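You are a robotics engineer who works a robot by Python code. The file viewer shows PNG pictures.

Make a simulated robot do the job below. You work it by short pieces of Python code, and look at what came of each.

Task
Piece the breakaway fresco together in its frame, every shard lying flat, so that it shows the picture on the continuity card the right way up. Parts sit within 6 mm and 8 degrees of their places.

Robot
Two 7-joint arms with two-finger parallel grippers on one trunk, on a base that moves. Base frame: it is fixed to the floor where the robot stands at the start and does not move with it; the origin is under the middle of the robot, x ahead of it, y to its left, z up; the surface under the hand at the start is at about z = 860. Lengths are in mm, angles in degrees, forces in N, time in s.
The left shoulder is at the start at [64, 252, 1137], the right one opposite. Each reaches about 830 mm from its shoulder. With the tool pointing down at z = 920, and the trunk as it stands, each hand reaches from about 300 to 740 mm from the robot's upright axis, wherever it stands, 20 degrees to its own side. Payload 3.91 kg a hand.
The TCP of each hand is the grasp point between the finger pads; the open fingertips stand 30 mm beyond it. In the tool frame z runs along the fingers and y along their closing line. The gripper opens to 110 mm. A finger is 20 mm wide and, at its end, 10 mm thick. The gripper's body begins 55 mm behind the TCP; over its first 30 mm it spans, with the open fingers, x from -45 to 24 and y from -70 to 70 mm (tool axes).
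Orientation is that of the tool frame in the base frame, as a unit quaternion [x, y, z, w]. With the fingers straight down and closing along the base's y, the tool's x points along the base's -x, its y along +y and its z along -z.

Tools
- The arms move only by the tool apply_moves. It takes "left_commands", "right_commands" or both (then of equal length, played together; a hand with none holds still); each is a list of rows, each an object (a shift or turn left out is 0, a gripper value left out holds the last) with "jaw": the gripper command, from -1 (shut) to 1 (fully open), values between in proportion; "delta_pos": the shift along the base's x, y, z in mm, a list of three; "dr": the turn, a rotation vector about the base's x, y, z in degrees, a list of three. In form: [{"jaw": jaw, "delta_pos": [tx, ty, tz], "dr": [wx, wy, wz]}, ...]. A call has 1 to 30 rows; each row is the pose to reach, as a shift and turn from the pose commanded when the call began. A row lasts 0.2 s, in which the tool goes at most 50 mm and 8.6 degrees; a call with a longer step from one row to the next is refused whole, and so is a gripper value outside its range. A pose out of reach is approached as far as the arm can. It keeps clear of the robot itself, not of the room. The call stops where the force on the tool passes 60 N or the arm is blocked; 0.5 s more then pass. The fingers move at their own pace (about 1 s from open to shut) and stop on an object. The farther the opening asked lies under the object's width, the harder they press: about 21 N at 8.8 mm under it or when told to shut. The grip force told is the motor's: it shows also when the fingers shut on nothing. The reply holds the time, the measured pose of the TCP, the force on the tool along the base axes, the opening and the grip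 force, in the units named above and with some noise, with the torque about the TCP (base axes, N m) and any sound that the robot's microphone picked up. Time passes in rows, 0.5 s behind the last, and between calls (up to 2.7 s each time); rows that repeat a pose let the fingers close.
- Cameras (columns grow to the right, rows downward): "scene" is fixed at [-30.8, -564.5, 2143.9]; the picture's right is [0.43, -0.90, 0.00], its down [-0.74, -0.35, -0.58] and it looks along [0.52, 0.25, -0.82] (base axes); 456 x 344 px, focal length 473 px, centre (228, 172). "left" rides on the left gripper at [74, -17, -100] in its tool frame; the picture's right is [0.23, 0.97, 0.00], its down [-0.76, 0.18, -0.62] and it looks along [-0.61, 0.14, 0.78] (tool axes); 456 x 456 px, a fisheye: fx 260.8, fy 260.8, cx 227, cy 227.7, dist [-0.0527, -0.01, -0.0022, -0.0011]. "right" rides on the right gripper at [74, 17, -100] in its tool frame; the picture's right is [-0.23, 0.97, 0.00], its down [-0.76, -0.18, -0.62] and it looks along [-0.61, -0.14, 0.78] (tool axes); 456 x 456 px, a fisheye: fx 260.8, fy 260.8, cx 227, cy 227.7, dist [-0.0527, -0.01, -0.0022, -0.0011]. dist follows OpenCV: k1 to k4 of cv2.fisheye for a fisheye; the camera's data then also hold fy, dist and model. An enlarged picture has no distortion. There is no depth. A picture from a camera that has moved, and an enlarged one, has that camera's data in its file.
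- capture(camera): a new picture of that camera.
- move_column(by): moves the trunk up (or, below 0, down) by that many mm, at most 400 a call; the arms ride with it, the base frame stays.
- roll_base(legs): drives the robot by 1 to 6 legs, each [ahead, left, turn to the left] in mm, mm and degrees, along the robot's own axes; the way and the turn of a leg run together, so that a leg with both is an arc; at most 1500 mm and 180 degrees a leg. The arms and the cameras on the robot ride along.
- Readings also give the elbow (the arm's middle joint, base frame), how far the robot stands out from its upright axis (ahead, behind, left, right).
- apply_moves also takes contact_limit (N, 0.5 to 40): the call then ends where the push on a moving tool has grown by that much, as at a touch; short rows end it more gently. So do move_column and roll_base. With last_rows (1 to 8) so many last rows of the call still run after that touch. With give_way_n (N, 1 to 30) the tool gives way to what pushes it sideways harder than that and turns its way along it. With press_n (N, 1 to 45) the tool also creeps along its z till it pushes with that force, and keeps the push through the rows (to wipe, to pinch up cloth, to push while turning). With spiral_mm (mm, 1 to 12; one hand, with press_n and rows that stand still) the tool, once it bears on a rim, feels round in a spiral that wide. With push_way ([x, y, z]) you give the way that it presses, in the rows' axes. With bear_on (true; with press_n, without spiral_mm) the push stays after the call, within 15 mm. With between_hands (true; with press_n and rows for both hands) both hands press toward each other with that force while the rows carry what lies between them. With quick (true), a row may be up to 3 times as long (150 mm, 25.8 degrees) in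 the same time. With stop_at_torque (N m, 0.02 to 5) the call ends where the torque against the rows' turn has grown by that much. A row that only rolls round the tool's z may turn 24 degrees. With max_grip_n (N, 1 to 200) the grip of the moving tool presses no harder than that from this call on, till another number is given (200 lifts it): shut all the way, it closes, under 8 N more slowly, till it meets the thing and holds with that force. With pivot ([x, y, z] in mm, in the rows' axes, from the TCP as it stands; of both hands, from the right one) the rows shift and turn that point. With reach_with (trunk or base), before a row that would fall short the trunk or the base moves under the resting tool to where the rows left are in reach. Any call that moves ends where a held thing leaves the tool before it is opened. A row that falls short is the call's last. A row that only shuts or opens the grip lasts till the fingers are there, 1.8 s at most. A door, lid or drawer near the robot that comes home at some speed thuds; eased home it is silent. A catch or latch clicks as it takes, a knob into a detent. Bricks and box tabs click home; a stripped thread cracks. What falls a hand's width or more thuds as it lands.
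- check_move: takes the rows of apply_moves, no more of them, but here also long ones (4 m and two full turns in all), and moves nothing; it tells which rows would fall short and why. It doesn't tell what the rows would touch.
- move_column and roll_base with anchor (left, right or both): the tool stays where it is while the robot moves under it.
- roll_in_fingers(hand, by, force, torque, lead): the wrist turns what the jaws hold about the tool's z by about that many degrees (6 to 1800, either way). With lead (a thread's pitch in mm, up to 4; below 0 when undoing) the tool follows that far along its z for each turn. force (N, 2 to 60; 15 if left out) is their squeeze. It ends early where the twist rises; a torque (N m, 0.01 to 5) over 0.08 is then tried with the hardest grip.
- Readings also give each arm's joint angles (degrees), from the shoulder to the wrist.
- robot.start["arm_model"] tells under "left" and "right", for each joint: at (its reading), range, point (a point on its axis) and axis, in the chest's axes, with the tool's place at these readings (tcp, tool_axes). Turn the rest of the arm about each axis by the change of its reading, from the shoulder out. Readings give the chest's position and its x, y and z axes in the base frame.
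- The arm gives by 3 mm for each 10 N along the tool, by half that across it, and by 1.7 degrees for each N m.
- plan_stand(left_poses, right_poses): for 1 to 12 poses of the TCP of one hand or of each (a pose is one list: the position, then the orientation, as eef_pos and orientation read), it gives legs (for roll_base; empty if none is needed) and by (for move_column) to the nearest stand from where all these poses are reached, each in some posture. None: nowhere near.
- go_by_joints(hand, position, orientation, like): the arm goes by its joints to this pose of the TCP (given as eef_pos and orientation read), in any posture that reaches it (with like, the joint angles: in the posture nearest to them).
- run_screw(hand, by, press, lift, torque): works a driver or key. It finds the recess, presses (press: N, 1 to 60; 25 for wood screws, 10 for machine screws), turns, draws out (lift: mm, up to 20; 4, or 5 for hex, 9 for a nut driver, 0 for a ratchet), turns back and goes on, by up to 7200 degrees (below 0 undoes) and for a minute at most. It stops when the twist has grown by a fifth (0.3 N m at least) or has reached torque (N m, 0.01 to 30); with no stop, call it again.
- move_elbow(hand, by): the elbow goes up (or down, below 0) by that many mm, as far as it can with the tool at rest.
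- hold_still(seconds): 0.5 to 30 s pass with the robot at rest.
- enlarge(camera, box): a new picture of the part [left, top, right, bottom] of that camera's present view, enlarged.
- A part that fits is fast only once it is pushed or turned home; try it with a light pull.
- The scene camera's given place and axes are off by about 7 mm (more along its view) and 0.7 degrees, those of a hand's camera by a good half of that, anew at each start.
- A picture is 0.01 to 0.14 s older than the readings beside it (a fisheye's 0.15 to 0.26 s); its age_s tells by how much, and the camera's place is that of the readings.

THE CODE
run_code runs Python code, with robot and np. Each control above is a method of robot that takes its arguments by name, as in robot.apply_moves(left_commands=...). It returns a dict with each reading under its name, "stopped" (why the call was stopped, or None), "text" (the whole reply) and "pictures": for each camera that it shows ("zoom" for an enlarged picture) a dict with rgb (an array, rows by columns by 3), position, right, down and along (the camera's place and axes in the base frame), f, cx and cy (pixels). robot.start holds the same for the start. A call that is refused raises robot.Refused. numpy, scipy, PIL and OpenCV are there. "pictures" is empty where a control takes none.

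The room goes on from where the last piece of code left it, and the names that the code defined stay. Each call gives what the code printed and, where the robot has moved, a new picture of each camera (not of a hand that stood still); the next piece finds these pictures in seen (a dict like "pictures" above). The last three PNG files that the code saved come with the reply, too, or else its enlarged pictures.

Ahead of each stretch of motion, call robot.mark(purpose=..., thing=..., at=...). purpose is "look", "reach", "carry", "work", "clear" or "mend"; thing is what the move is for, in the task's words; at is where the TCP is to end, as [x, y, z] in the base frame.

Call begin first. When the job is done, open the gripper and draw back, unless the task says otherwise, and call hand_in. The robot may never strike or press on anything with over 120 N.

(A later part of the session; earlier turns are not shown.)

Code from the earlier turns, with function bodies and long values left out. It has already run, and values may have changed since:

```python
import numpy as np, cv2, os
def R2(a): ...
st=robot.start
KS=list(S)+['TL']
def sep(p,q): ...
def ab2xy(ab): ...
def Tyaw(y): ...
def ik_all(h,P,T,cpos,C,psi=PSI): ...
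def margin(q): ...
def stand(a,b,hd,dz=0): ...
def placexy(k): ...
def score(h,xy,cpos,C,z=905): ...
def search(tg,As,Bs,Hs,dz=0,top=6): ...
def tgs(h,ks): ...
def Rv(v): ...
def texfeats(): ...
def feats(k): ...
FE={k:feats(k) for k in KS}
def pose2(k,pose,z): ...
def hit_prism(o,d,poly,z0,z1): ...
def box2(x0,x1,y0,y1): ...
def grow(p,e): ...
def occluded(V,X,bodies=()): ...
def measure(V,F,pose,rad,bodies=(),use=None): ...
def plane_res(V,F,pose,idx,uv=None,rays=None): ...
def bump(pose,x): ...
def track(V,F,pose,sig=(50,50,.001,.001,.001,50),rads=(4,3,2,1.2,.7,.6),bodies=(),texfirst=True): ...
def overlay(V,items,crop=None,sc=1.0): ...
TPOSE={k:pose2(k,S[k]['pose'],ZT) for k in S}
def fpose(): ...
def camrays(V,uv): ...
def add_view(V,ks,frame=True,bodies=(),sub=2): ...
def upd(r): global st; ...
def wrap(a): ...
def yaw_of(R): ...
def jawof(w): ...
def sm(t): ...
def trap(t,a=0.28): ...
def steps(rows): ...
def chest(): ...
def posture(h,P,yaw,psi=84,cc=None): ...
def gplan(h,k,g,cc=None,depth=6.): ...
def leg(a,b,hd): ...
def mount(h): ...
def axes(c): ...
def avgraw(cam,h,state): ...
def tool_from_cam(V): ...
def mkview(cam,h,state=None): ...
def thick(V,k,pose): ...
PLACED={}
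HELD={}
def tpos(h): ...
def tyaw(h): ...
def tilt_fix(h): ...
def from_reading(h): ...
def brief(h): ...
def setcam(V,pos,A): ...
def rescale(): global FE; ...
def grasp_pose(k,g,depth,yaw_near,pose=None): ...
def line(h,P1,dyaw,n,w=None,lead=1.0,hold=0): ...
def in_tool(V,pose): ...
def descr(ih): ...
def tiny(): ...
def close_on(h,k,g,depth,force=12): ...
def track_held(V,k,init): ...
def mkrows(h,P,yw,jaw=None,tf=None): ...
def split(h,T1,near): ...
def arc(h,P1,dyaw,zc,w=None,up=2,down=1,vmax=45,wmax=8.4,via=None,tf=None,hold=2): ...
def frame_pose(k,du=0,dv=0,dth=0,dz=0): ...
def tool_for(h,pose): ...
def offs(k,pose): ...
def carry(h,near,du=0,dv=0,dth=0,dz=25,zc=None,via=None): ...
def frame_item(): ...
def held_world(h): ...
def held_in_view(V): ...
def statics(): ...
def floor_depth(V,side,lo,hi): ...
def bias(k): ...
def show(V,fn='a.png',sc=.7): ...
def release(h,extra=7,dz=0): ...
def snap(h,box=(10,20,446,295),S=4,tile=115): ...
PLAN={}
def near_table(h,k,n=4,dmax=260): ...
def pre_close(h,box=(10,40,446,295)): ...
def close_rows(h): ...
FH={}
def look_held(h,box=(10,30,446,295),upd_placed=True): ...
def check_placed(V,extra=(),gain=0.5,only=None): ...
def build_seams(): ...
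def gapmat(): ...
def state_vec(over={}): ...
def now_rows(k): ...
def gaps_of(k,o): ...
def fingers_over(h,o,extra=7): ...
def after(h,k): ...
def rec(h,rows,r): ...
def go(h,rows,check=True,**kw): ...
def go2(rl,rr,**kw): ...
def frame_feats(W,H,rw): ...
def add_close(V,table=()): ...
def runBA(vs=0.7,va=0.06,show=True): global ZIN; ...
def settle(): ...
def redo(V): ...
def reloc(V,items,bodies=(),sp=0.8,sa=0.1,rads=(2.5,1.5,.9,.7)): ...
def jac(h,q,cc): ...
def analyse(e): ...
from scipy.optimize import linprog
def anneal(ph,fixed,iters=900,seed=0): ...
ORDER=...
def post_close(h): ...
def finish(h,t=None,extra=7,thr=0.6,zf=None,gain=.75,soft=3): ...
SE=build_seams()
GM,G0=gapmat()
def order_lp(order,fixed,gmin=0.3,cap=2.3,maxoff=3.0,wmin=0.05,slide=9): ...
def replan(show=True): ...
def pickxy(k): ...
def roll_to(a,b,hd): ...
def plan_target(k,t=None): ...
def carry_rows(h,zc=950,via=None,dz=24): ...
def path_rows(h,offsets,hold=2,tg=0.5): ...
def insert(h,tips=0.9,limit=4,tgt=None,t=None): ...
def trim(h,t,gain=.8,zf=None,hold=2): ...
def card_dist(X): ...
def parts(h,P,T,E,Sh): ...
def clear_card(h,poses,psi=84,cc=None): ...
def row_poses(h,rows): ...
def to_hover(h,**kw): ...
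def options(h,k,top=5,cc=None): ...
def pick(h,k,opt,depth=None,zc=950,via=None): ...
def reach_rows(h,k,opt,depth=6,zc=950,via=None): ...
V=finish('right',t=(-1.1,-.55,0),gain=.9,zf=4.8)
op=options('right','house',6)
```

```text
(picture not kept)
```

```python
def order_lp(order,fixed,gmin=0.3,cap=2.3,maxoff=3.0,wmin=0.05,slide=7):
    n=len(order); pos={k:i for i,k in enumerate(order)}; oS=10*n+1; oE=oS+n; NV=oE+3*n
    A=[];b=[]
    for r,(a,bb,nn,e,g) in enumerate(SE):
        names=[a]+([bb] if bb else []); fr=[j for j in names if j in pos]
        if not fr: continue
        g0=g+sum(GM[r,3*KS.index(j):3*KS.index(j)+3]@fixed[j][:3] for j in names if j not in pos)
        co={j:GM[r,3*KS.index(j):3*KS.index(j)+3] for j in fr}; last=max(fr,key=pos.get)
        def mk(o):
            row=np.zeros(NV)
            for j in fr: oo=o if j==last else 0; row[oo+3*pos[j]:oo+3*pos[j]+3]=-co[j]
            return row
        A.append(mk(0)); b.append(g0-(-0.1 if bb else wmin))
        if bb:
            row=mk(0); row[oS+pos[last]]=1; A.append(row); b.append(g0)
            row=mk(3*n); row[6*n+pos[last]]=1; A.append(row); b.append(g0)
            A.append(mk(oE)); b.append(g0-.4)
        else:
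            row=mk(oE); row[6*n+pos[last]]=1; A.append(row); b.append(g0+.2)
    for i in range(n):
        row=np.zeros(NV); row[7*n]=1; row[6*n+i]=-1; A.append(row); b.append(0)
        for d in range(3):
            for s in (1,-1):
                row=np.zeros(NV); row[3*i+d]=s; row[7*n+1+3*i+d]=-1; A.append(row); b.append(0)
                for o in (3*n,oE):
                    row=np.zeros(NV); row[3*i+d]=s; row[o+3*i+d]=-s; A.append(row); b.append(slide if d<2 else .5)
    c=np.zeros(NV); c[6*n:7*n]=-1; c[7*n]=-4; c[7*n+1:oS]=np.tile([.05,.05,.25],n); c[oS:oE]=-3
    bd=[(-maxoff,maxoff),(-maxoff,maxoff),(-1,1)]*n+[(-12,12),(-12,12),(-1.5,1.5)]*n+[(None,cap)]*(n+1)+[(0,None)]*(3*n)+[(None,gmin)]*n+[(-12,12),(-12,12),(-1.5,1.5)]*n
    s=linprog(c,A_ub=np.array(A),b_ub=b,bounds=bd,method='highs')
    if s.x is None: return None
    return dict(val=-s.fun,final=dict(zip(order,s.x[:3*n].reshape(n,3))),c=dict(zip(order,s.x[6*n:7*n])),cmin=s.x[7*n],g=dict(zip(order,s.x[oS:oE])))
def reorder(it=500):
    fixed={k:offs(k,p) for k,p in PLACED.items()}; rest=[k for k in ORDER if k not in PLACED]
    ph=[[k for k in rest if k not in('TR','sunL','TL')],['TR','sunL'],['TL']]
    pr=lambda o,r:print(round(r['val'],2),'; '.join('%s %.1f %s'%(k,r['c'][k],r['final'][k][:2].round(1)) for k in o))
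    pr(rest,order_lp(rest,fixed))
    v,o=anneal(ph,fixed,it,0); o=sum(o,[]); pr(o,order_lp(o,fixed)); return o
o=reorder(900); tiny()
```

```text
35.64 house 1.6 [-0.9 -0.4]; roof 1.6 [ 0.1 -1. ]; hill 2.3 [-1.5 -1.5]; birds 1.7 [-0.8 -0. ]; bird1 2.3 [-0.7 -0. ]; mill 2.3 [-1.7  0.3]; bladeR 2.3 [-0.  -0.9]; TR 2.3 [-0. -0.]; sunL 2.3 [-0. -0.]; TL 2.0 [-0. -0.]
35.64 house 1.6 [-0.9 -0.4]; roof 1.6 [ 0.1 -1. ]; hill 2.3 [-1.5 -1.5]; birds 1.7 [-0.8 -0. ]; bird1 2.3 [-0.7 -0. ]; mill 2.3 [-1.7  0.3]; bladeR 2.3 [-0.  -0.9]; TR 2.3 [-0. -0.]; sunL 2.3 [-0. -0.]; TL 2.0 [-0. -0.]
at 173 s; pictures: n.png
```

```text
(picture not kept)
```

```python
V=pick('right','house',op[0],depth=5.2,via=ab2xy([740,0]))
V=to_hover('right',via=ab2xy([740,20])); show(V,sc=.5)
```

```text
rows 22 [43.3  8.1] turn -94
card {'fing': 94, 'body': 115, 'cam': 135, 'wrist': 149, 'fore': 193, 'upper': 206}
right t=177.8 read [884.5, -271.7, 904.8] (est [ 884.8 -272.7  904.7]) yaw 103.24 w 66.1 grip 0.0 F [-1.2, 0.1, -0.5] q [104  60 -80  97  84 -90 -45] elbow [698.2, -518.0, 1098.0] stopped None
right t=179.6 read [884.5, -271.6, 904.7] (est [ 884.8 -272.7  904.7]) yaw 103.24 w 50.8 grip 12.1 F [0.13, 0.14, 0.05] q [104  60 -80  97  84 -90 -45] elbow [696.6, -517.8, 1103.4] stopped None
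held house z 0.05 [0.   0.01 0.03] moved [0.08 0.19] -0.13 n 501 mad 0.043 inl 0.99 in tool: centre [-8.96 -5.35] depth 5.21 tilt [-0.02 -0.24] w 50.8 of 51.6
   outline {0: -0.0, 1: 0.05, 2: -0.09, 4: -0.02, 5: 0.01, 6: -0.05, 7: -0.05}
room house 1.6 roof 1.6 hill 2.2 birds 1.7 bird1 2.2 mill 2.2 bladeR 2.2 TR 2.2 sunL 2.2 TL 1.9
target [-0.96 -0.43  0.01] {'tree': [0.79, 0.79], 'pump': [1.36, 1.29], 'BL': [0.32, 0.36], 'field': [0.32, 0.49]} | past shards at [1.51 7.72 0.09] gap 1.72 | past wall at [1.34 7.16 0.05] wall 9.00 shards 1.62
rows 21 [44.3  0. ] turn -0.3
card {'fing': 65, 'body': 84, 'cam': 193, 'wrist': 130, 'fore': 173, 'upper': 206}
right t=183.9 read [591.9, 83.4, 936.1] (est [590.7  83.1 936.7]) yaw 103.24 w 50.8 grip 11.7 F [-0.1, 0.2, -0.52] q [108   2 -84 102  83 -97  17] elbow [722.5, -195.2, 1093.1] stopped None
slip [ 0.01  0.03 -0.03  0.01  0.    0.01] n 435 mad 0.010 in tool: centre [-8.99 -5.36] depth 5.18 tilt [-0.02 -0.25]
reloc [ 0.35  0.36 -0.1  -0.08 -0.05 -0.03] sd [0.12 0.1  0.07 0.03 0.03 0.02] ['F:242/0.06', 'base:257/0.08', 'sunT:481/0.08', 'cloud:341/0.12', 'tree:173/0.09', 'BL:325/0.03', 'pump:101/0.06', 'river:237/0.07', 'field:546/0.05', 'hill:37/0.24'] | tool [591.21  83.3  936.54] vs est [ 0.47  0.23 -0.2 ] [-0.11  0.04  0.31]
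OFFSET house [ 1.22  8.08  0.41 23.75] tilt [0.05 0.1 ]
placed: base [-1.15  0.88 -0.72] d[-0.02  0.15  0.05]; sunT [ 0.41  0.56 -0.03] d[ 0.09 -0.03 -0.09]; cloud [0.11 0.49 0.14] d[ 0.11 -0.11 -0.01]; tree [-0.54 -0.33 -0.04] d[-0.09  0.05 -0.09]; BL [-0.57  0.66  0.09] d[-0.03 -0.06 -0.05]; river [ 0.24  2.   -1.01] d[0.04 0.09 0.16]; field [-1.95 -0.61  0.33] d[-0.02  0.01  0.03]
{'tree': [1.45, 1.47], 'pump': [9.96, 10.19], 'BL': [6.35, 6.21], 'field': [2.21, 2.17]}
at 184 s; pictures: scene, right, a.png
```

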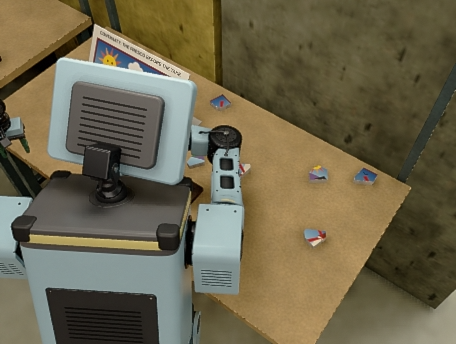

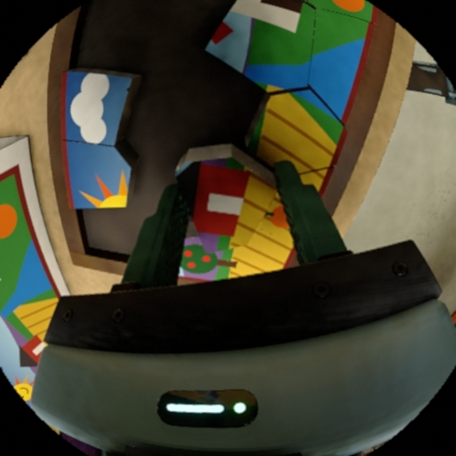

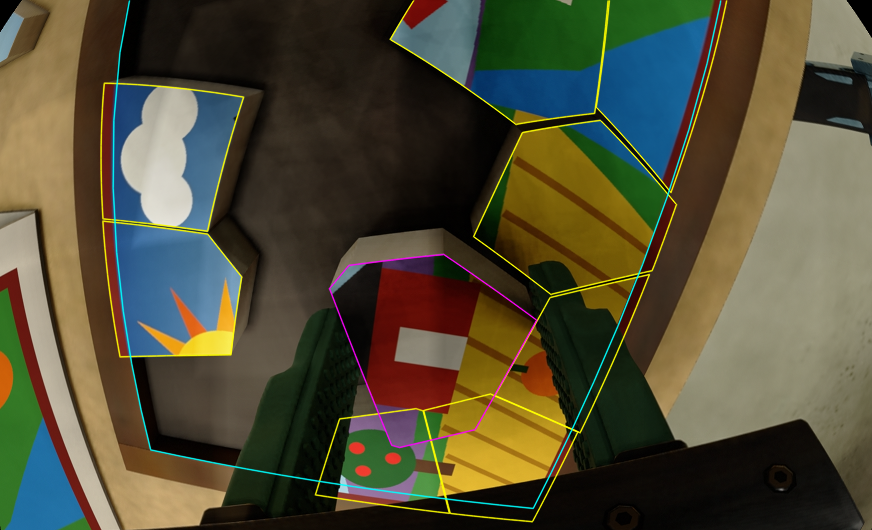

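```python
def polyat(k,o): return FE[k]['poly']@R2(o[2]).T+FE[k]['c']+o[:2]
def pdist(p,q):
    s=sep(p,q)
    if s<=0: return s
    def f(a,b):
        A=b;B=np.roll(b,-1,0);d=B-A; t=np.clip(((a[:,None]-A)*d).sum(2)/(d*d).sum(1),0,1); return np.linalg.norm(a[:,None]-(A+t[...,None]*d),axis=2).min()
    return min(f(p,q),f(q,p))
def true_gaps(k,o):
    p=polyat(k,np.array(o,float)); out={j:pdist(p,polyat(j,offs(j,PLACED[j]))) for j in PLACED if j!=k}
    return {j:round(float(g),2) for j,g in out.items() if g<6}
t,e,e2,wl=plan_target('house'); o=offs('house',held_world('right'))
for q in (o,e,(e+t)/2,t): print(q[:3].round(2),true_gaps('house',q))
V=insert('right',tgt=(t,e,e2,wl)); tiny()
```

```text
room house 1.6 roof 1.6 hill 2.2 birds 1.7 bird1 2.2 mill 2.2 bladeR 2.2 TR 2.2 sunL 2.2 TL 2.0
target [-0.98 -0.46 -0.  ] {'tree': [0.8, 0.81], 'pump': [1.33, 1.25], 'BL': [0.31, 0.35], 'field': [0.31, 0.49]} | past shards at [1.47 7.67 0.08] gap 1.71 | past wall at [1.3  7.1  0.03] wall 9.00 shards 1.61
[1.22 8.08 0.41] {'tree': 4.1, 'field': 2.11}
[1.47 7.67 0.08] {'tree': 4.28, 'field': 1.7}
[0.24 3.6  0.04] {'tree': 1.7, 'BL': 3.34, 'pump': 5.48, 'field': 1.01}
[-0.98 -0.46 -0.  ] {'tree': 0.8, 'BL': 0.31, 'pump': 1.25, 'field': 0.31}
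fingers over {'field', 'pump'} final dz 6.1
right t=186.6 read [583.7, 87.9, 919.9] (est [583.2  87.1 918.9]) yaw 102.91 w 50.8 grip 12.3 F [-0.05, -0.25, -0.36] q [106   1 -86 101  81 -96  18] elbow [718.9, -190.9, 1082.3] stopped None
slip [ 0.01  0.02 -0.   -0.    0.01 -0.  ] n 434 mad 0.010 in tool: centre [-9.   -5.38] depth 5.18 tilt [-0.02 -0.26]
reloc [-0.32 -0.25  0.39 -0.12 -0.08 -0.08] sd [0.11 0.1  0.06 0.03 0.03 0.02] ['F:233/0.04', 'base:217/0.12', 'sunT:481/0.08', 'cloud:339/0.08', 'tree:81/0.08', 'BL:221/0.04', 'pump:162/0.09', 'river:194/0.10', 'field:495/0.11'] | tool [583.09  86.65 919.1 ] vs est [-0.08 -0.44  0.24] [-0.06  0.03 -0.09]
OFFSET house [-0.5  -0.45 -0.09  6.3 ] tilt [0.07 0.12]
placed: base [-1.2   0.96 -0.74] d[-0.1   0.16 -0.03]; sunT [ 0.42  0.55 -0.05] d[ 0.03 -0.01 -0.06]; cloud [0.09 0.47 0.11] d[-0.05 -0.05 -0.07]; BL [-0.58  0.67  0.07] d[-0.05  0.03 -0.05]; pump [-2.   -0.25  0.18] d[0.03 0.17 0.15]; river [ 0.2   2.09 -0.98] d[-0.08  0.17  0.06]; field [-1.88 -0.56  0.18] d[ 0.14  0.09 -0.29]
{'tree': [1.28, 1.28], 'pump': [1.41, 1.2], 'BL': [0.74, 0.81], 'field': [-0.06, 0.1]} F [0.44, -0.26, -0.52]
right cmd [ -8.    3.8 -17.7] [ 0.05 -0.02 -0.41] err [-0.08 -0.44  0.24 -0.06  0.03 -0.09] 
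   dq read [-1.6 -1.  -1.6 -0.2 -1.9  1.1  1.3] 
   dq err  [ 0.01  0.03  0.03  0.05  0.08 -0.07  0.11] null [ 0.52  0.04 -0.48 -0.    0.43  0.55  0.09]
at 187 s; pictures: scene, right, n.png
```

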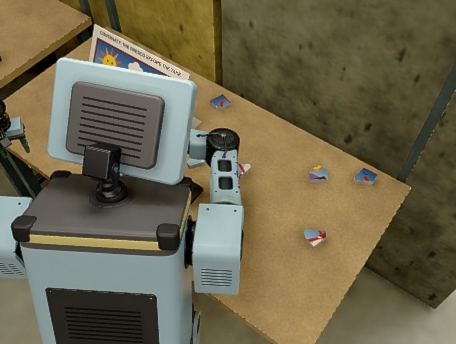

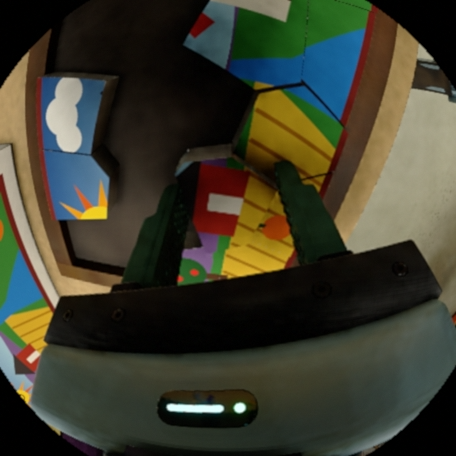

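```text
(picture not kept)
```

```python
V=finish('right',thr=.9); add_close(V)
replan(); op=options('right','roof',6); tiny()
```

```text
right t=188.2 read [583.9, 87.9, 919.8] (est [583.1  86.6 919.1]) yaw 102.75 w 59.0 grip 0.0 F [0.1, -0.13, -0.1] q [106   1 -86 101  81 -96  18] elbow [718.9, -190.9, 1082.3] stopped None
expected [-0.5  -0.45 -0.09]
reloc [-0.07  0.17  0.01 -0.1  -0.08 -0.07] sd [0.1  0.1  0.06 0.03 0.03 0.02] ['F:225/0.04', 'base:217/0.07', 'sunT:481/0.08', 'cloud:339/0.07', 'tree:100/0.11', 'BL:272/0.04', 'pump:253/0.07', 'river:194/0.06', 'field:514/0.21'] | tool [583.23  86.65 918.99] vs est [ 0.14  0.   -0.11] [ 0. -0. -0.]
RESTS house [-0.43 -0.9  -0.23] mad 0.046 | free fit dz 0.07 tilt [0.32 0.2 ]
placed: base [-1.23  1.   -0.75] d[-0.06  0.09 -0.01]; sunT [ 0.42  0.55 -0.05] d[-0.01 -0.01 -0.  ]; cloud [0.09 0.45 0.12] d[ 0.01 -0.04  0.03]; BL [-0.59  0.68  0.07] d[-0.03  0.02 -0.01]; pump [-2.01 -0.22  0.14] d[-0.01  0.06 -0.08]; river [ 0.18  2.14 -0.96] d[-0.04  0.1   0.04]; field [-1.76 -0.54 -0.02] d[ 0.24  0.05 -0.41]; house [-0.43 -0.9  -0.23] d[-0. -0. -0.]
{'tree': [1.42, 1.41], 'pump': [0.97, 0.7], 'BL': [0.58, 0.71], 'field': [-0.18, -0.07]}
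room roof 1.8 hill 2.2 birds 1.8 bird1 2.2 mill 2.2 bladeR 2.2 TR 2.2 sunL 2.2 TL 2.2
0 c5.5 dir 160 w60 al0 mg5.4 off0.8 ['house'] yaw -18 d -14 q7 18->49->144
1 c6.0 dir 17 w59 al0 mg5.6 off1.6 ['tree'] yaw 19 d -14 q7 18->14->106
2 c6.3 dir 160 w60 al0 mg4.4 off0.8 ['house'] yaw -18 d -14 q7 18->49->144
3 c6.9 dir 160 w60 al0 mg5.4 off0.8 ['house'] yaw 162 d -14 q7 18->-131->-36
4 c7.8 dir 160 w60 al0 mg4.4 off0.8 ['house'] yaw 162 d -14 q7 18->-131->-36
5 c9.1 dir 114 w57 al0 mg5.2 off3.3 ['house', 'sunT'] yaw 117 d -14 q7 18->-84->9
at 188 s; pictures: scene, right, n.png
```

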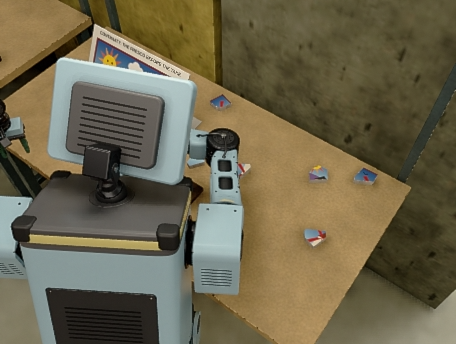

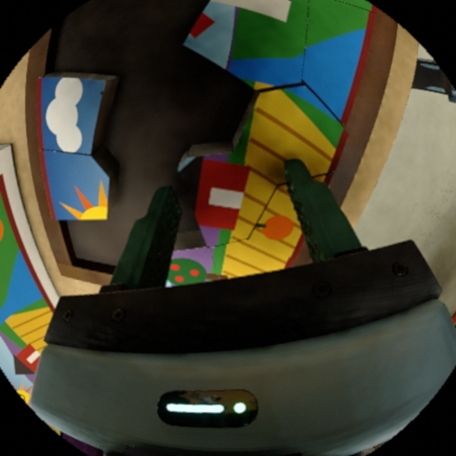

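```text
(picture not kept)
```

```python
def check_placed(V,extra=(),gain=0.5,only=None):
    out=[]
    for j in list(PLACED):
        if only and j not in only: continue
        bod=[b[1:] for b in list(extra)+statics() if b[0]!=j]
        r=track(V,FE[j],PLACED[j],sig=(1,1,.001,.001,.001,1),rads=(2,1.2,.7,.6),bodies=bod)
        if r is None or r['n']<120 or r['sd'][:2].max()>.09 or r['sd'][5]>.25 or r['inl']<.7: continue
        a,b=offs(j,PLACED[j]),offs(j,r['pose']); dist=np.linalg.norm(r['pose'][1]-V['position'])
        g_=gain*min(1,(160/dist)**3)
        if np.abs(b-a)[:3].max()>.3 and r['n']>250 and r['inl']>.85 and dist<200: g_=0.9
        n=a+(b-a)*g_; PLACED[j]=frame_pose(j,*n[:3])
        if np.abs(b-a)[:3].max()>.17: out.append('%s %s d%s'%(j,n[:3].round(2),(b-a)[:3].round(2)))
    print('placed, changed:','; '.join(out))
check_placed(V)
def to_hover(h,**kw):
    rows=carry_rows(h,**kw); c=clear_card(h,row_poses(h,rows)); print('card',c)
    if min(c.values())<35: raise RuntimeError('card')
    r=go(h,rows); settle(); V=look_held(h); print('true gaps',true_gaps(HELD[h][0],offs(HELD[h][0],held_world(h)))); return V
V=pick('right','roof',op[3],depth=5.0,via=ab2xy([760,-20]))
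V=to_hover('right',via=ab2xy([740,20])); show(V,sc=.5)
```

```text
placed, changed: field [-1.7  -0.52 -0.12] d[ 0.12  0.03 -0.21]
rows 26 [45.   4.1] turn 60
card {'fing': 74, 'body': 107, 'cam': 189, 'wrist': 151, 'fore': 175, 'upper': 201}
right t=193.3 read [904.7, -455.8, 904.4] (est [ 905.3 -456.1  904.9]) yaw 162.05 w 74.1 grip 0.0 F [0.5, -0.4, 0.4] q [ 102   78  -80   88   87  -86 -130] elbow [631.8, -593.6, 1115.2] stopped None
right t=195.1 read [904.7, -455.7, 904.5] (est [ 905.3 -456.1  904.9]) yaw 162.05 w 59.9 grip 12.2 F [-0.09, 0.11, 0.06] q [ 102   78  -80   88   87  -86 -130] elbow [631.8, -593.6, 1115.2] stopped None
reloc [-0.9   0.43 -0.08  0.01  0.03 -0.02] sd [0.28 0.38 0.49 0.07 0.07 0.07] ['bird1:120/0.21'] | tool [ 904.35 -455.64  904.71] vs est [-0.92  0.48 -0.23] [ 0.19  0.1  -0.3 ]
held roof z 0.26 [0.01 0.07 0.05] moved [0.38 0.09] -0.02 n 551 mad 0.058 inl 0.99 in tool: centre [-3.48 -5.04] depth 5.22 tilt [ 0.02 -0.01] w 59.9 of 60.3
   outline {0: 0.0, 1: 0.15, 2: 0.06, 3: 0.05, 4: -0.05, 5: -0.04, 6: -0.05}
room roof 1.8 hill 2.2 birds 1.8 bird1 2.2 mill 2.2 bladeR 2.2 TR 2.2 sunL 2.2 TL 2.2
target [-0.   -1.49 -0.  ] {'tree': [1.3, 1.32], 'sunT': [3.28, 3.31], 'house': [0.62, 0.38]} | past shards at [ 0.14  0.02 -0.08] gap 1.75 | past wall at [ 0.13 -0.06 -0.03] wall 9.00 shards 1.65
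rows 26 [47.4  1. ] turn -13.9
card {'fing': 54, 'body': 86, 'cam': 106, 'wrist': 127, 'fore': 157, 'upper': 207}
right t=200.4 read [632.5, 100.4, 935.9] (est [631.9  99.1 936.8]) yaw 148.20 w 59.9 grip 11.5 F [-0.25, 0.05, -0.69] q [109   2 -84  94  83 -96 -36] elbow [725.2, -194.0, 1095.7] stopped None
slip [ 0.02 -0.03  0.04  0.01 -0.02 -0.03] n 460 mad 0.012 in tool: centre [-3.44 -5.02] depth 5.26 tilt [0.01 0.01]
reloc [ 0.72 -0.6   0.31  0.04 -0.04  0.04] sd [0.11 0.11 0.07 0.03 0.04 0.02] ['F:228/0.04', 'BR:169/0.14', 'edgeR:149/0.08', 'base:488/0.05', 'sunT:481/0.05', 'cloud:220/0.04', 'tree:193/0.07', 'BL:301/0.05', 'pump:158/0.08', 'river:280/0.08', 'field:157/0.06', 'house:185/0.05'] | tool [632.68  98.54 937.07] vs est [ 0.75 -0.57  0.31] [-0.18 -0.16  0.15]
OFFSET roof [ 0.65  0.97  0.05 24.33] tilt [-0.17  0.17]
placed, changed: edgeR [-0.72 -0.23  0.01] d[-0.01  0.06 -0.37]; field [-1.66 -0.47 -0.13] d[ 0.14  0.18 -0.02]
true gaps {'sunT': 0.74, 'tree': 2.78, 'BL': 5.61, 'house': 2.32}
at 201 s; pictures: scene, right, a.png
```

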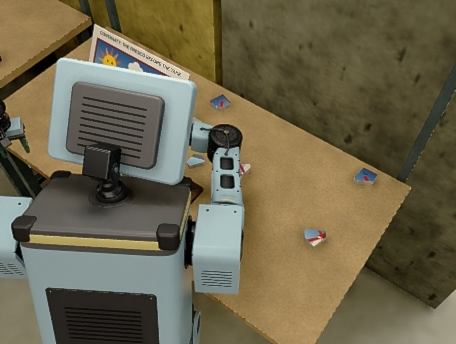

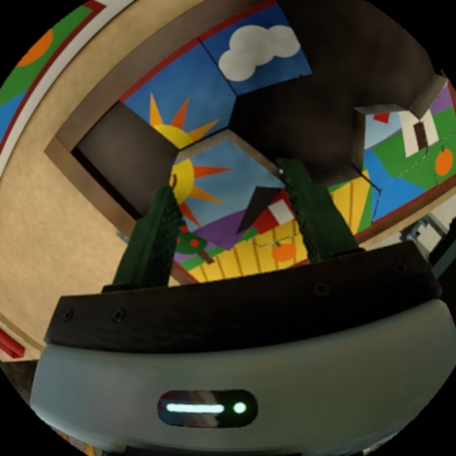

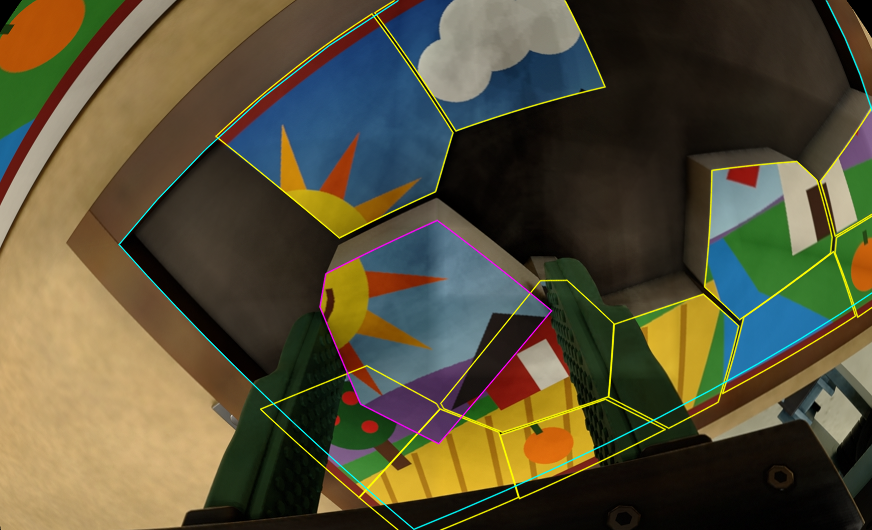

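```python
V=insert('right',t=(0,-1.2,0)); tiny()
```

```text
room roof 1.8 hill 2.2 birds 1.8 bird1 2.2 mill 2.2 bladeR 2.2 TR 2.2 sunL 2.2 TL 2.2
target [ 0.  -1.2  0. ] {'tree': [1.39, 1.42], 'sunT': [3.0, 3.02], 'house': [0.89, 0.62]} | past shards at [ 0.14  0.03 -0.09] gap 1.73 | past wall at [ 0.12 -0.04 -0.04] wall 9.00 shards 1.65
fingers over {'house'} final dz 6.2
right t=203.4 read [630.1, 99.7, 919.2] (est [630.8  99.5 918.9]) yaw 148.20 w 59.9 grip 12.1 F [-0.19, 0.33, -0.45] q [107   2 -85  93  81 -95 -36] elbow [719.8, -194.6, 1085.5] stopped None
slip [ 0.01 -0.01  0.03  0.01 -0.   -0.01] n 460 mad 0.015 in tool: centre [-3.43 -5.02] depth 5.29 tilt [0.01 0.01]
reloc [-0.43 -0.33  0.07  0.07 -0.06 -0.1 ] sd [0.11 0.12 0.07 0.04 0.04 0.02] ['F:188/0.04', 'BR:22/0.20', 'edgeR:54/0.07', 'base:488/0.04', 'sunT:479/0.06', 'cloud:197/0.04', 'tree:171/0.06', 'BL:108/0.08', 'pump:38/0.11', 'river:229/0.08', 'field:122/0.05', 'house:247/0.05'] | tool [630.5   99.4  918.96] vs est [-0.25 -0.13  0.08] [-0.05 -0.03  0.05]
OFFSET roof [ 0.23 -1.35  0.04  6.26] tilt [-0.12  0.13]
placed, changed: tree [-0.54 -0.3  -0.12] d[ 0.    0.03 -0.18]
{'tree': [1.54, 1.62], 'sunT': [3.12, 3.15], 'house': [0.7, 0.33]} F [0.32, 0.09, -0.67]
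right cmd [ -1.9   1.  -18.2] [ 0.08  0.09 -0.05] err [-0.25 -0.13  0.08 -0.05 -0.03  0.05] 
   dq read [-1.7 -0.2 -1.4 -0.2 -1.8  1.3  0.1] 
   dq err  [ 0.02 -0.02 -0.02  0.03  0.02 -0.05  0.01] null [ 0.49  0.04 -0.51 -0.    0.47  0.52  0.08]
at 204 s; pictures: scene, right, n.png
```

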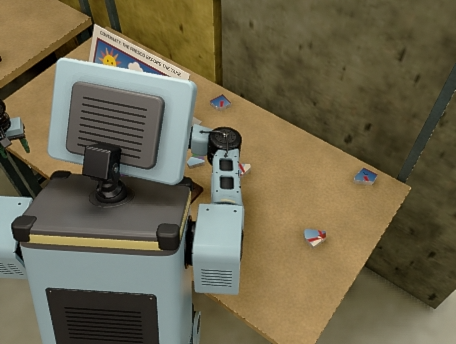

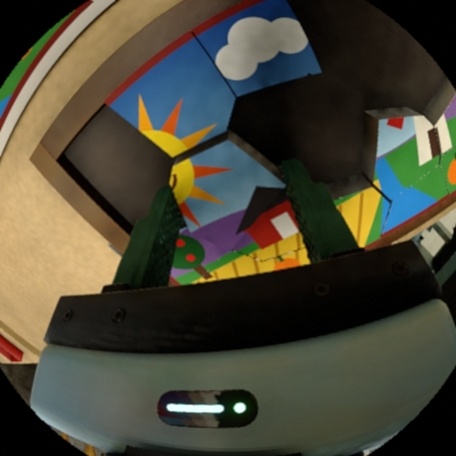

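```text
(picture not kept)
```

```python
V=finish('right',thr=.8)
replan(); op=options('right','hill',6); tiny()
```

```text
right t=205.2 read [630.3, 99.4, 919.0] (est [630.5  99.4 919. ]) yaw 148.20 w 67.7 grip 0.0 F [0.18, 0.01, -0.08] q [107   2 -85  93  81 -95 -36] elbow [719.8, -194.6, 1085.5] stopped None
expected [ 0.23 -1.35  0.04]
reloc [-0.12 -0.24 -0.18  0.07 -0.06 -0.1 ] sd [0.11 0.11 0.07 0.04 0.04 0.02] ['F:183/0.04', 'BR:22/0.23', 'edgeR:54/0.08', 'base:487/0.04', 'sunT:479/0.05', 'cloud:197/0.04', 'tree:249/0.07', 'BL:109/0.09', 'pump:40/0.11', 'river:216/0.08', 'field:82/0.06', 'house:387/0.04'] | tool [630.57  99.37 918.79] vs est [ 0.06 -0.03 -0.18] [ 0.01 -0.   -0.01]
RESTS roof [ 0.2  -1.28  0.68] mad 0.064 | free fit dz 0.02 tilt [-0.13 -0.47]
placed, changed: 
{'tree': [1.51, 1.89], 'sunT': [2.85, 3.24], 'house': [1.06, 0.04]}
room hill 2.2 birds 1.7 bird1 2.2 mill 2.2 bladeR 2.2 TR 2.2 sunL 2.2 TL 2.1
0 c8.1 dir 39 w61 al0 mg8.7 off1.0 ['base', 'field', 'house'] yaw 58 d 150 q7 -36->32->-86
1 c8.1 dir 39 w61 al0 mg8.7 off1.0 ['base', 'field', 'house'] yaw 58 d 150 q7 -36->32->-86
2 c8.1 dir 39 w61 al0 mg7.2 off1.0 ['field', 'house'] yaw 58 d 150 q7 -36->33->-86
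3 c9.6 dir 39 w61 al0 mg7.2 off1.0 ['field', 'house'] yaw -122 d -210 q7 -36->-147->94
4 c9.6 dir 39 w61 al0 mg8.7 off1.0 ['base', 'field', 'house'] yaw -122 d -210 q7 -36->-148->94
5 c9.6 dir 39 w61 al0 mg8.7 off1.0 ['base', 'field', 'house'] yaw -122 d -210 q7 -36->-148->94
at 205 s; pictures: scene, right, n.png
```

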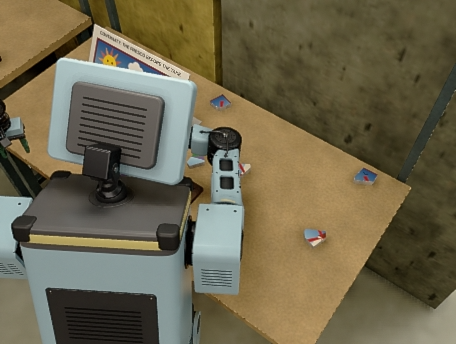

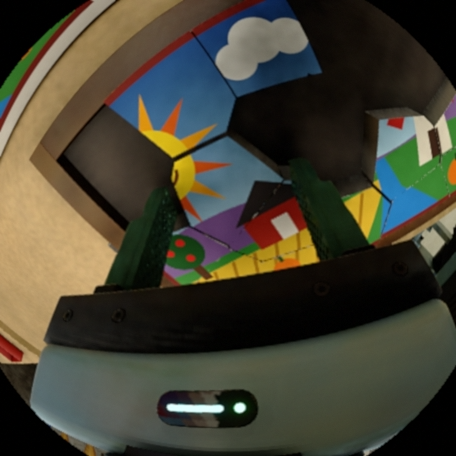

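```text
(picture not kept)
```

```python
for i,o in enumerate(op[:14]):
    for via in (None,ab2xy([640,90])):
        rows,A=reach_rows('right','hill',o,5.0,950,via); print(i,round(o[2]['yaw']),round(o[2]['d']),round(o[1]['off'],1),round(o[1]['al']),via is not None,clear_card('right',row_poses('right',rows)))
    if i>=3: break
tiny()
```

```text
rows 21 [20.   8.4] turn -91
0 58 150 1.0 0 False {'fing': 12, 'body': 28, 'cam': 112, 'wrist': 50, 'fore': 116, 'upper': 206}
rows 21 [21.6  8.4] turn -91
0 58 150 1.0 0 True {'fing': 49, 'body': 47, 'cam': 112, 'wrist': 50, 'fore': 116, 'upper': 206}
rows 21 [20.   8.4] turn -91
1 58 150 1.0 0 False {'fing': 13, 'body': 28, 'cam': 112, 'wrist': 51, 'fore': 117, 'upper': 206}
rows 21 [21.6  8.4] turn -91
1 58 150 1.0 0 True {'fing': 50, 'body': 48, 'cam': 112, 'wrist': 51, 'fore': 117, 'upper': 206}
rows 21 [20.1  8.4] turn -91
2 58 150 1.0 0 False {'fing': 13, 'body': 29, 'cam': 112, 'wrist': 53, 'fore': 119, 'upper': 206}
rows 21 [21.6  8.4] turn -91
2 58 150 1.0 0 True {'fing': 50, 'body': 50, 'cam': 112, 'wrist': 53, 'fore': 119, 'upper': 206}
rows 21 [20.1  8.3] turn 89
3 -122 -210 1.0 0 False {'fing': 59, 'body': 69, 'cam': -5, 'wrist': 53, 'fore': 119, 'upper': 206}
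rows 21 [21.6  8.3] turn 89
3 -122 -210 1.0 0 True {'fing': 60, 'body': 69, 'cam': -5, 'wrist': 53, 'fore': 119, 'upper': 206}
at 205 s; pictures: n.png
```

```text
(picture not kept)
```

```python
V=pick('right','hill',op[0],depth=5.0,via=ab2xy([640,90]))
V=to_hover('right',via=ab2xy([660,80])); show(V,sc=.5)
```

```text
rows 21 [21.6  8.4] turn -91
card {'fing': 49, 'body': 47, 'cam': 112, 'wrist': 50, 'fore': 116, 'upper': 206}
right t=209.3 read [779.4, -56.3, 904.0] (est [779.1 -57.2 904.9]) yaw 57.64 w 74.8 grip 0.1 F [0.2, 0.2, -0.2] q [103  31 -79 100  79 -95  32] elbow [747.2, -361.6, 1071.5] stopped None
right t=211.1 read [779.3, -56.1, 904.1] (est [779.1 -57.2 904.9]) yaw 57.64 w 59.8 grip 12.1 F [0.0, -0.28, -0.04] q [103  31 -79 101  79 -95  32] elbow [747.2, -361.6, 1071.5] stopped None
reloc [-0.14  0.49 -0.43  0.02  0.   -0.02] sd [0.15 0.18 0.08 0.05 0.04 0.03] ['birds:334/0.06', 'bladeR:266/0.06', 'F:107/0.29', 'sunT:33/0.32', 'cloud:276/0.05'] | tool [778.94 -56.64 904.88] vs est [-0.12  0.51 -0.07] [ 0.07 -0.01  0.16]
held hill z -0.48 [-0.22 -0.09  0.06] moved [-0.11  0.4 ] -0.0 n 259 mad 0.064 inl 1.00 in tool: centre [-0.17 -0.35] depth 4.85 tilt [-0.22  0.04] w 59.8 of 60.6
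   outline {0: -0.02, 2: -0.06, 3: 0.14, 4: 0.06, 5: -0.0}
room hill 2.2 birds 1.7 bird1 2.2 mill 2.2 bladeR 2.2 TR 2.2 sunL 2.2 TL 2.1
target [-1.4  -1.78 -0.  ] {'house': [-0.06, 0.07], 'field': [0.02, -0.06], 'base': [0.5, -0.06]} | past shards at [-0.92  4.13 -0.07] gap 2.01 | past wall at [-0.95  3.72 -0.03] wall 9.00 shards 1.86
rows 30 [13.3  8.7] turn 150.4
card {'fing': 49, 'body': 47, 'cam': 116, 'wrist': 52, 'fore': 117, 'upper': 234}
right t=217.2 read [601.2, 38.2, 937.2] (est [600.9  37.5 937.1]) yaw -152.23 w 59.8 grip 12.8 F [0.45, 0.09, -0.7] q [108  10 -84 110  84 -97 -86] elbow [734.7, -239.4, 1096.5] stopped None
slip [ 0.03  0.04  0.04 -0.05 -0.04 -0.03] n 177 mad 0.014 in tool: centre [-0.13 -0.38] depth 4.88 tilt [-0.23 -0.03]
reloc [-0.05 -0.03 -0.16  0.01 -0.07 -0.01] sd [0.11 0.09 0.06 0.02 0.04 0.02] ['F:360/0.08', 'BR:13/0.14', 'base:215/0.09', 'sunT:173/0.05', 'cloud:290/0.04', 'tree:533/0.05', 'BL:829/0.05', 'pump:310/0.05', 'river:168/0.09', 'field:197/0.16', 'house:433/0.07', 'roof:576/0.05'] | tool [601.01  37.47 936.89] vs est [ 0.07 -0.   -0.25] [-0.13  0.04 -0.19]
OFFSET hill [-0.92  4.21 -0.29 23.79] tilt [-0.    0.18]
placed, changed: base [-1.2   1.03 -0.81] d[ 0.06 -0.   -0.17]; river [ 0.19  2.11 -1.02] d[-0.04 -0.1  -0.27]; field [-1.61 -0.47 -0.15] d[ 0.18  0.03 -0.07]
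true gaps {'base': 2.15, 'field': 5.9, 'house': 2.15}
at 218 s; pictures: scene, right, a.png
```

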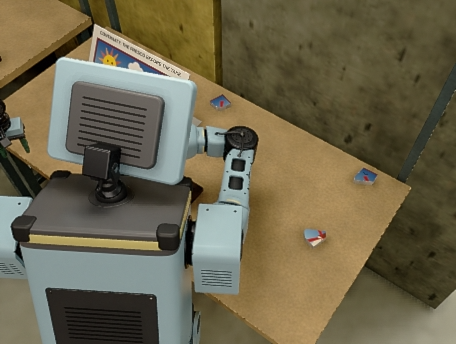

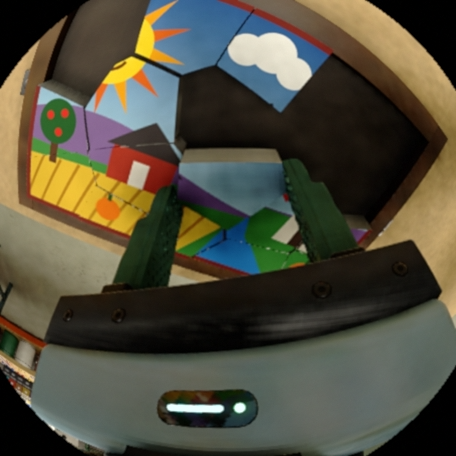

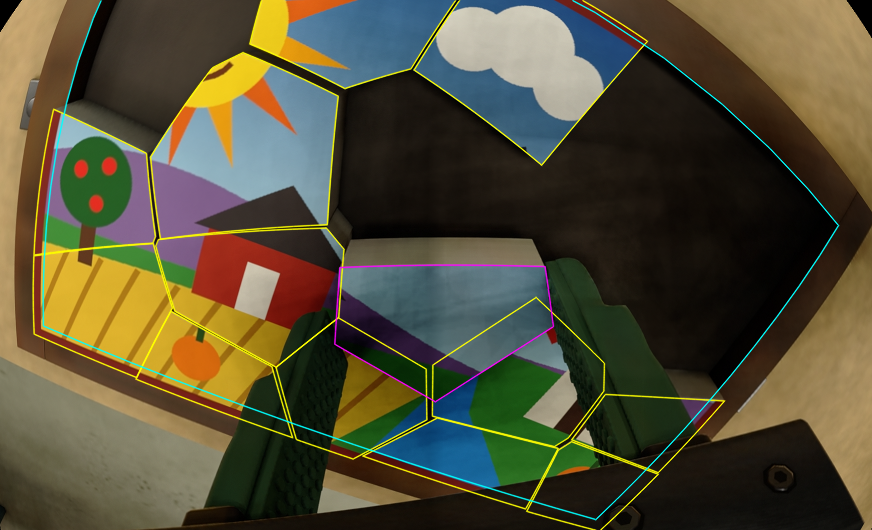

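```python
V=insert('right',t=(-1.35,-1.45,0)); tiny()
```

```text
room hill 2.2 birds 1.7 bird1 2.2 mill 2.2 bladeR 2.2 TR 2.2 sunL 2.2 TL 2.1
target [-1.35 -1.45  0.  ] {'house': [0.07, 0.2], 'field': [0.34, 0.25], 'base': [0.63, 0.03]} | past shards at [-0.91  4.19 -0.07] gap 2.02 | past wall at [-0.94  3.8  -0.03] wall 9.00 shards 1.87
fingers over {'base', 'field', 'house'} final dz 5.8
right t=219.9 read [596.0, 40.0, 918.9] (est [595.5  38.9 918.9]) yaw -152.23 w 59.8 grip 12.3 F [0.07, 0.01, -0.04] q [108   9 -87 111  83 -95 -86] elbow [735.7, -233.6, 1086.2] stopped None
slip [ 0.34  0.25  0.38 -0.03  0.46  0.09] n 177 mad 0.030 in tool: centre [ 0.29 -0.43] depth 5.27 tilt [0.19 0.16]
reloc [ 0.13 -0.4   0.32  0.03 -0.09 -0.03] sd [0.1  0.08 0.06 0.02 0.04 0.02] ['F:254/0.07', 'base:209/0.07', 'sunT:124/0.06', 'cloud:227/0.03', 'tree:531/0.05', 'BL:816/0.04', 'pump:311/0.05', 'river:85/0.10', 'field:234/0.10', 'house:404/0.05', 'roof:576/0.04'] | tool [595.81  38.6  919.08] vs est [ 0.27 -0.31  0.2 ] [-0.09  0.03 -0.28]
OFFSET hill [-1.33 -0.84 -0.19  6.36] tilt [0.49 0.22]
placed, changed: 
{'house': [0.31, 0.35], 'field': [0.89, 0.92], 'base': [0.8, 0.33]} F [0.39, -0.13, -0.27]
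right cmd [ -5.5   1.4 -18. ] [0.09 0.   0.29] err [ 0.27 -0.31  0.2  -0.09  0.03 -0.28] 
   dq read [-0.5 -0.4 -2.4  0.1 -1.4  2.   0.7] 
   dq err  [ 0.01  0.03  0.03 -0.03  0.1  -0.08  0.22] null [ 0.54  0.03 -0.5  -0.    0.36  0.57  0.07]
at 220 s; pictures: scene, right, n.png
```

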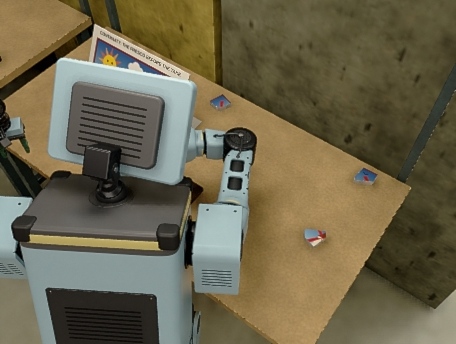

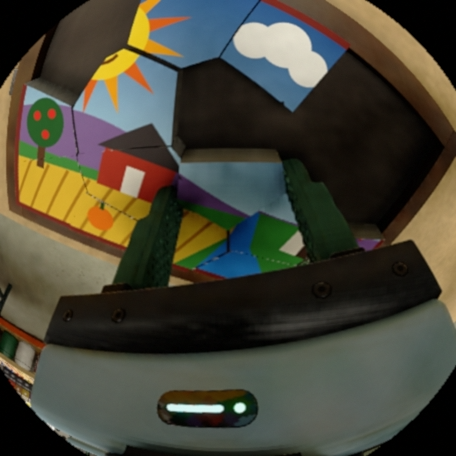

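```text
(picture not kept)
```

```python
V=finish('right',thr=.9)
replan(); op=options('right','birds',6); tiny()
```

```text
right t=221.5 read [595.9, 40.5, 918.9] (est [595.8  38.6 919.1]) yaw -151.51 w 65.7 grip 0.1 F [-0.01, 0.11, -0.35] q [108  10 -87 111  82 -94 -86] elbow [733.5, -236.1, 1086.8] stopped None
expected [-1.33 -0.84 -0.19]
reloc [-0.38  0.59  0.05 -0.02 -0.09 -0.07] sd [0.1  0.09 0.06 0.02 0.04 0.02] ['F:244/0.08', 'base:287/0.06', 'sunT:124/0.07', 'cloud:229/0.04', 'tree:532/0.05', 'BL:817/0.04', 'pump:294/0.04', 'river:83/0.08', 'field:363/0.06', 'house:420/0.23', 'roof:576/0.06'] | tool [595.56  39.24 919.03] vs est [-0.25  0.64 -0.05] [0.33 0.15 0.48]
RESTS hill [-2.03 -0.77  0.34] mad 0.056 | free fit dz -0.05 tilt [0.21 0.2 ]
placed, changed: house [-0.66 -1.05  0.01] d[-0.28 -0.17  0.35]
{'house': [-0.09, 0.05], 'field': [0.97, 0.67], 'base': [1.66, 0.84]}
room birds 1.2 bird1 2.2 mill 2.2 bladeR 2.2 TR 2.2 sunL 2.2 TL 2.1
0 c12.2 dir 78 w53 al0 mg8.1 off6.0 ['cloud', 'hill', 'house', 'roof'] yaw 146 d 101 q7 -86->-78->-132
1 c12.2 dir 78 w53 al0 mg5.9 off6.0 ['cloud', 'hill', 'house'] yaw 146 d 101 q7 -86->-77->-131
2 c12.5 dir 17 w61 al0 mg5.4 off5.5 ['roof'] yaw 85 d 101 q7 -86->-14->-70
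3 c12.5 dir 17 w61 al0 mg6.6 off5.5 ['house', 'roof'] yaw 85 d 101 q7 -86->-14->-69
4 c12.6 dir 116 w52 al0 mg5.3 off4.9 ['cloud', 'hill', 'sunT'] yaw 4 d 101 q7 -86->64->9
5 c14.4 dir 78 w53 al0 mg8.1 off6.0 ['cloud', 'hill', 'house', 'roof'] yaw -34 d 101 q7 -86->102->48
at 222 s; pictures: scene, right, n.png
```

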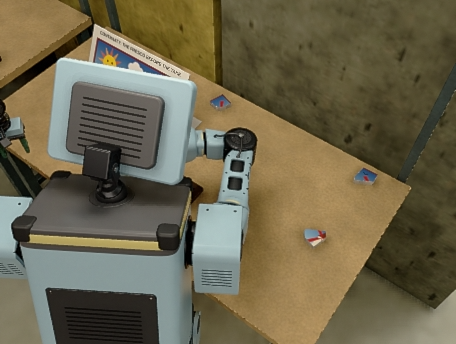

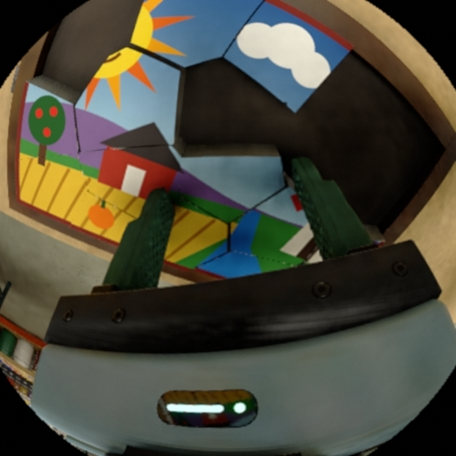

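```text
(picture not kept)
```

```python
check_placed(V)
V=pick('right','birds',op[0],depth=5.0,via=ab2xy([720,20]))
rows=carry_rows('right',via=ab2xy([680,20])); print(clear_card('right',row_poses('right',rows)))
tiny()
```

```text
placed, changed: 
rows 17 [44.6  7.9] turn -62
card {'fing': 63, 'body': 55, 'cam': 93, 'wrist': 60, 'fore': 136, 'upper': 231}
right t=224.8 read [886.4, -121.9, 904.3] (est [ 886.9 -122.4  904.9]) yaw 146.03 w 65.7 grip 0.0 F [0.2, -0.6, -0.2] q [106  37 -81  84  82 -91 -78] elbow [742.7, -397.4, 1090.5] stopped None
right t=226.4 read [887.2, -121.9, 903.7] (est [ 886.9 -122.4  904.9]) yaw 145.92 w 51.9 grip 12.3 F [0.2, 0.05, 0.25] q [106  37 -81  84  81 -92 -78] elbow [746.2, -394.9, 1093.3] stopped None
reloc [-0.36  0.27  0.04  0.01  0.01 -0.02] sd [0.35 0.23 0.35 0.07 0.06 0.07] ['bladeR:383/0.06'] | tool [ 886.56 -122.13  904.72] vs est [-0.36  0.3  -0.23] [-0.36  0.16 -0.04]
held birds z 0.4 [0.12 0.06 0.02] moved [-0.15  0.09] 0.09 n 278 mad 0.041 inl 0.97 in tool: centre [-7.15  5.19] depth 5.32 tilt [0.15 0.47] w 51.9 of 52.7
   outline {0: -0.01, 1: -0.01, 3: 0.01, 4: 0.05, 5: -0.05, 6: -0.03, 7: 0.01}
room birds 1.2 bird1 2.2 mill 2.2 bladeR 2.2 TR 2.2 sunL 2.2 TL 2.1
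target [-0.83  0.04 -0.  ] {'roof': [0.85, 0.35], 'house': [2.08, 2.07], 'hill': [1.56, 1.25], 'cloud': [1.84, 1.72], 'sunT': [0.76, 0.77]} | past shards at [0.22 0.25 0.34] gap 1.15 | past wall at [0.19 0.25 0.18] wall 9.00 shards 1.08
rows 23 [29.1  8.2] turn 100.8
{'fing': 63, 'body': 53, 'cam': 72, 'wrist': 58, 'fore': 135, 'upper': 230}
at 226 s; pictures: scene, right, n.png
```

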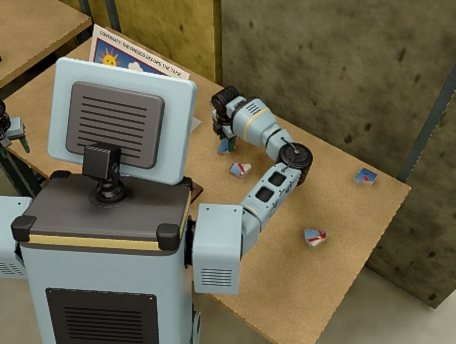

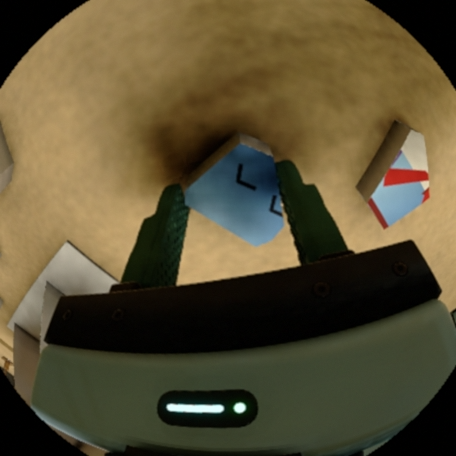

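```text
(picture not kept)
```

```python
def look_held(h,box=(10,30,446,295),upd_placed=True):
    k=HELD[h][0]; V=snap(h,box); p0=held_in_view(V)
    r6=track(V,FH[h],p0,sig=(2,2,1,1,1,2),rads=(2.5,1.2,.7,.6)); r=track(V,FH[h],p0,sig=(2,2,.1,.1,.1,2),rads=(2.5,1.2,.7,.6))
    if r['mad']>.04 and r6['mad']<.6*r['mad']: r=r6; print('TILTED IN THE FINGERS')
    ih=in_tool(V,r['pose']); HELD[h]=(k,ih)
    print('slip',r['x'].round(2),'n',r['n'],'mad %.3f (free %.3f)'%(r['mad'],r6['mad']),descr(ih))
    hb=('H',grow(FE[k]['poly'],.5),r['pose'])
    near=lambda p: 1.0 if np.linalg.norm(p[1][:2]-r['pose'][1][:2])<80 else .35
    reloc(V,[(*frame_item()[:2],.6,'F')]+[(FE[j],p,near(p),j) for j,p in PLACED.items()]+[(FE[j],TPOSE[j],.15,j) for j in near_table(h,k)],[hb]+statics(),sp=0.8)
    hw=held_in_view(V); print('OFFSET',k,offs(k,hw).round(2),'tilt',np.degrees(hw[0][:2,2]).round(2))
    check_placed(V,[('H',grow(FE[k]['poly'],.5),hw)])
    return V
V=to_hover('right',via=ab2xy([680,20]),dz=23.5); show(V,sc=.6)
```

```text
room birds 1.2 bird1 2.2 mill 2.2 bladeR 2.2 TR 2.2 sunL 2.2 TL 2.1
target [-0.83  0.04 -0.  ] {'roof': [0.85, 0.35], 'house': [2.08, 2.07], 'hill': [1.56, 1.25], 'cloud': [1.84, 1.72], 'sunT': [0.76, 0.77]} | past shards at [0.22 0.25 0.34] gap 1.15 | past wall at [0.19 0.25 0.18] wall 9.00 shards 1.08
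rows 23 [29.1  8.2] turn 100.8
card {'fing': 63, 'body': 53, 'cam': 72, 'wrist': 58, 'fore': 135, 'upper': 230}
right t=231.1 read [632.4, 59.4, 936.0] (est [632.7  57.9 936.1]) yaw -113.26 w 51.9 grip 12.1 F [-0.12, -0.35, -0.59] q [ 110    9  -85  103   84  -95 -132] elbow [735.9, -230.1, 1098.4] stopped None
slip [-0.   -0.08 -0.02  0.01  0.02  0.07] n 193 mad 0.033 (free 0.025) in tool: centre [-7.22  5.22] depth 5.29 tilt [0.15 0.49]
reloc [ 0.46 -0.41  0.14  0.01 -0.04 -0.01] sd [0.11 0.12 0.07 0.04 0.04 0.02] ['F:203/0.09', 'base:201/0.06', 'sunT:481/0.06', 'cloud:177/0.06', 'tree:511/0.06', 'BL:811/0.03', 'pump:493/0.05', 'field:94/0.10', 'house:440/0.03', 'roof:576/0.06', 'hill:61/0.09'] | tool [633.19  57.51 936.25] vs est [ 0.51 -0.39  0.11] [ 0.47  0.36 -0.07]
OFFSET birds [ 0.42  0.64  0.34 23.5 ] tilt [ 0.38 -0.48]
placed, changed: 
true gaps {'sunT': 1.1, 'cloud': 0.86, 'house': 3.21, 'roof': 1.82, 'hill': 1.39}
at 232 s; pictures: scene, right, a.png
```

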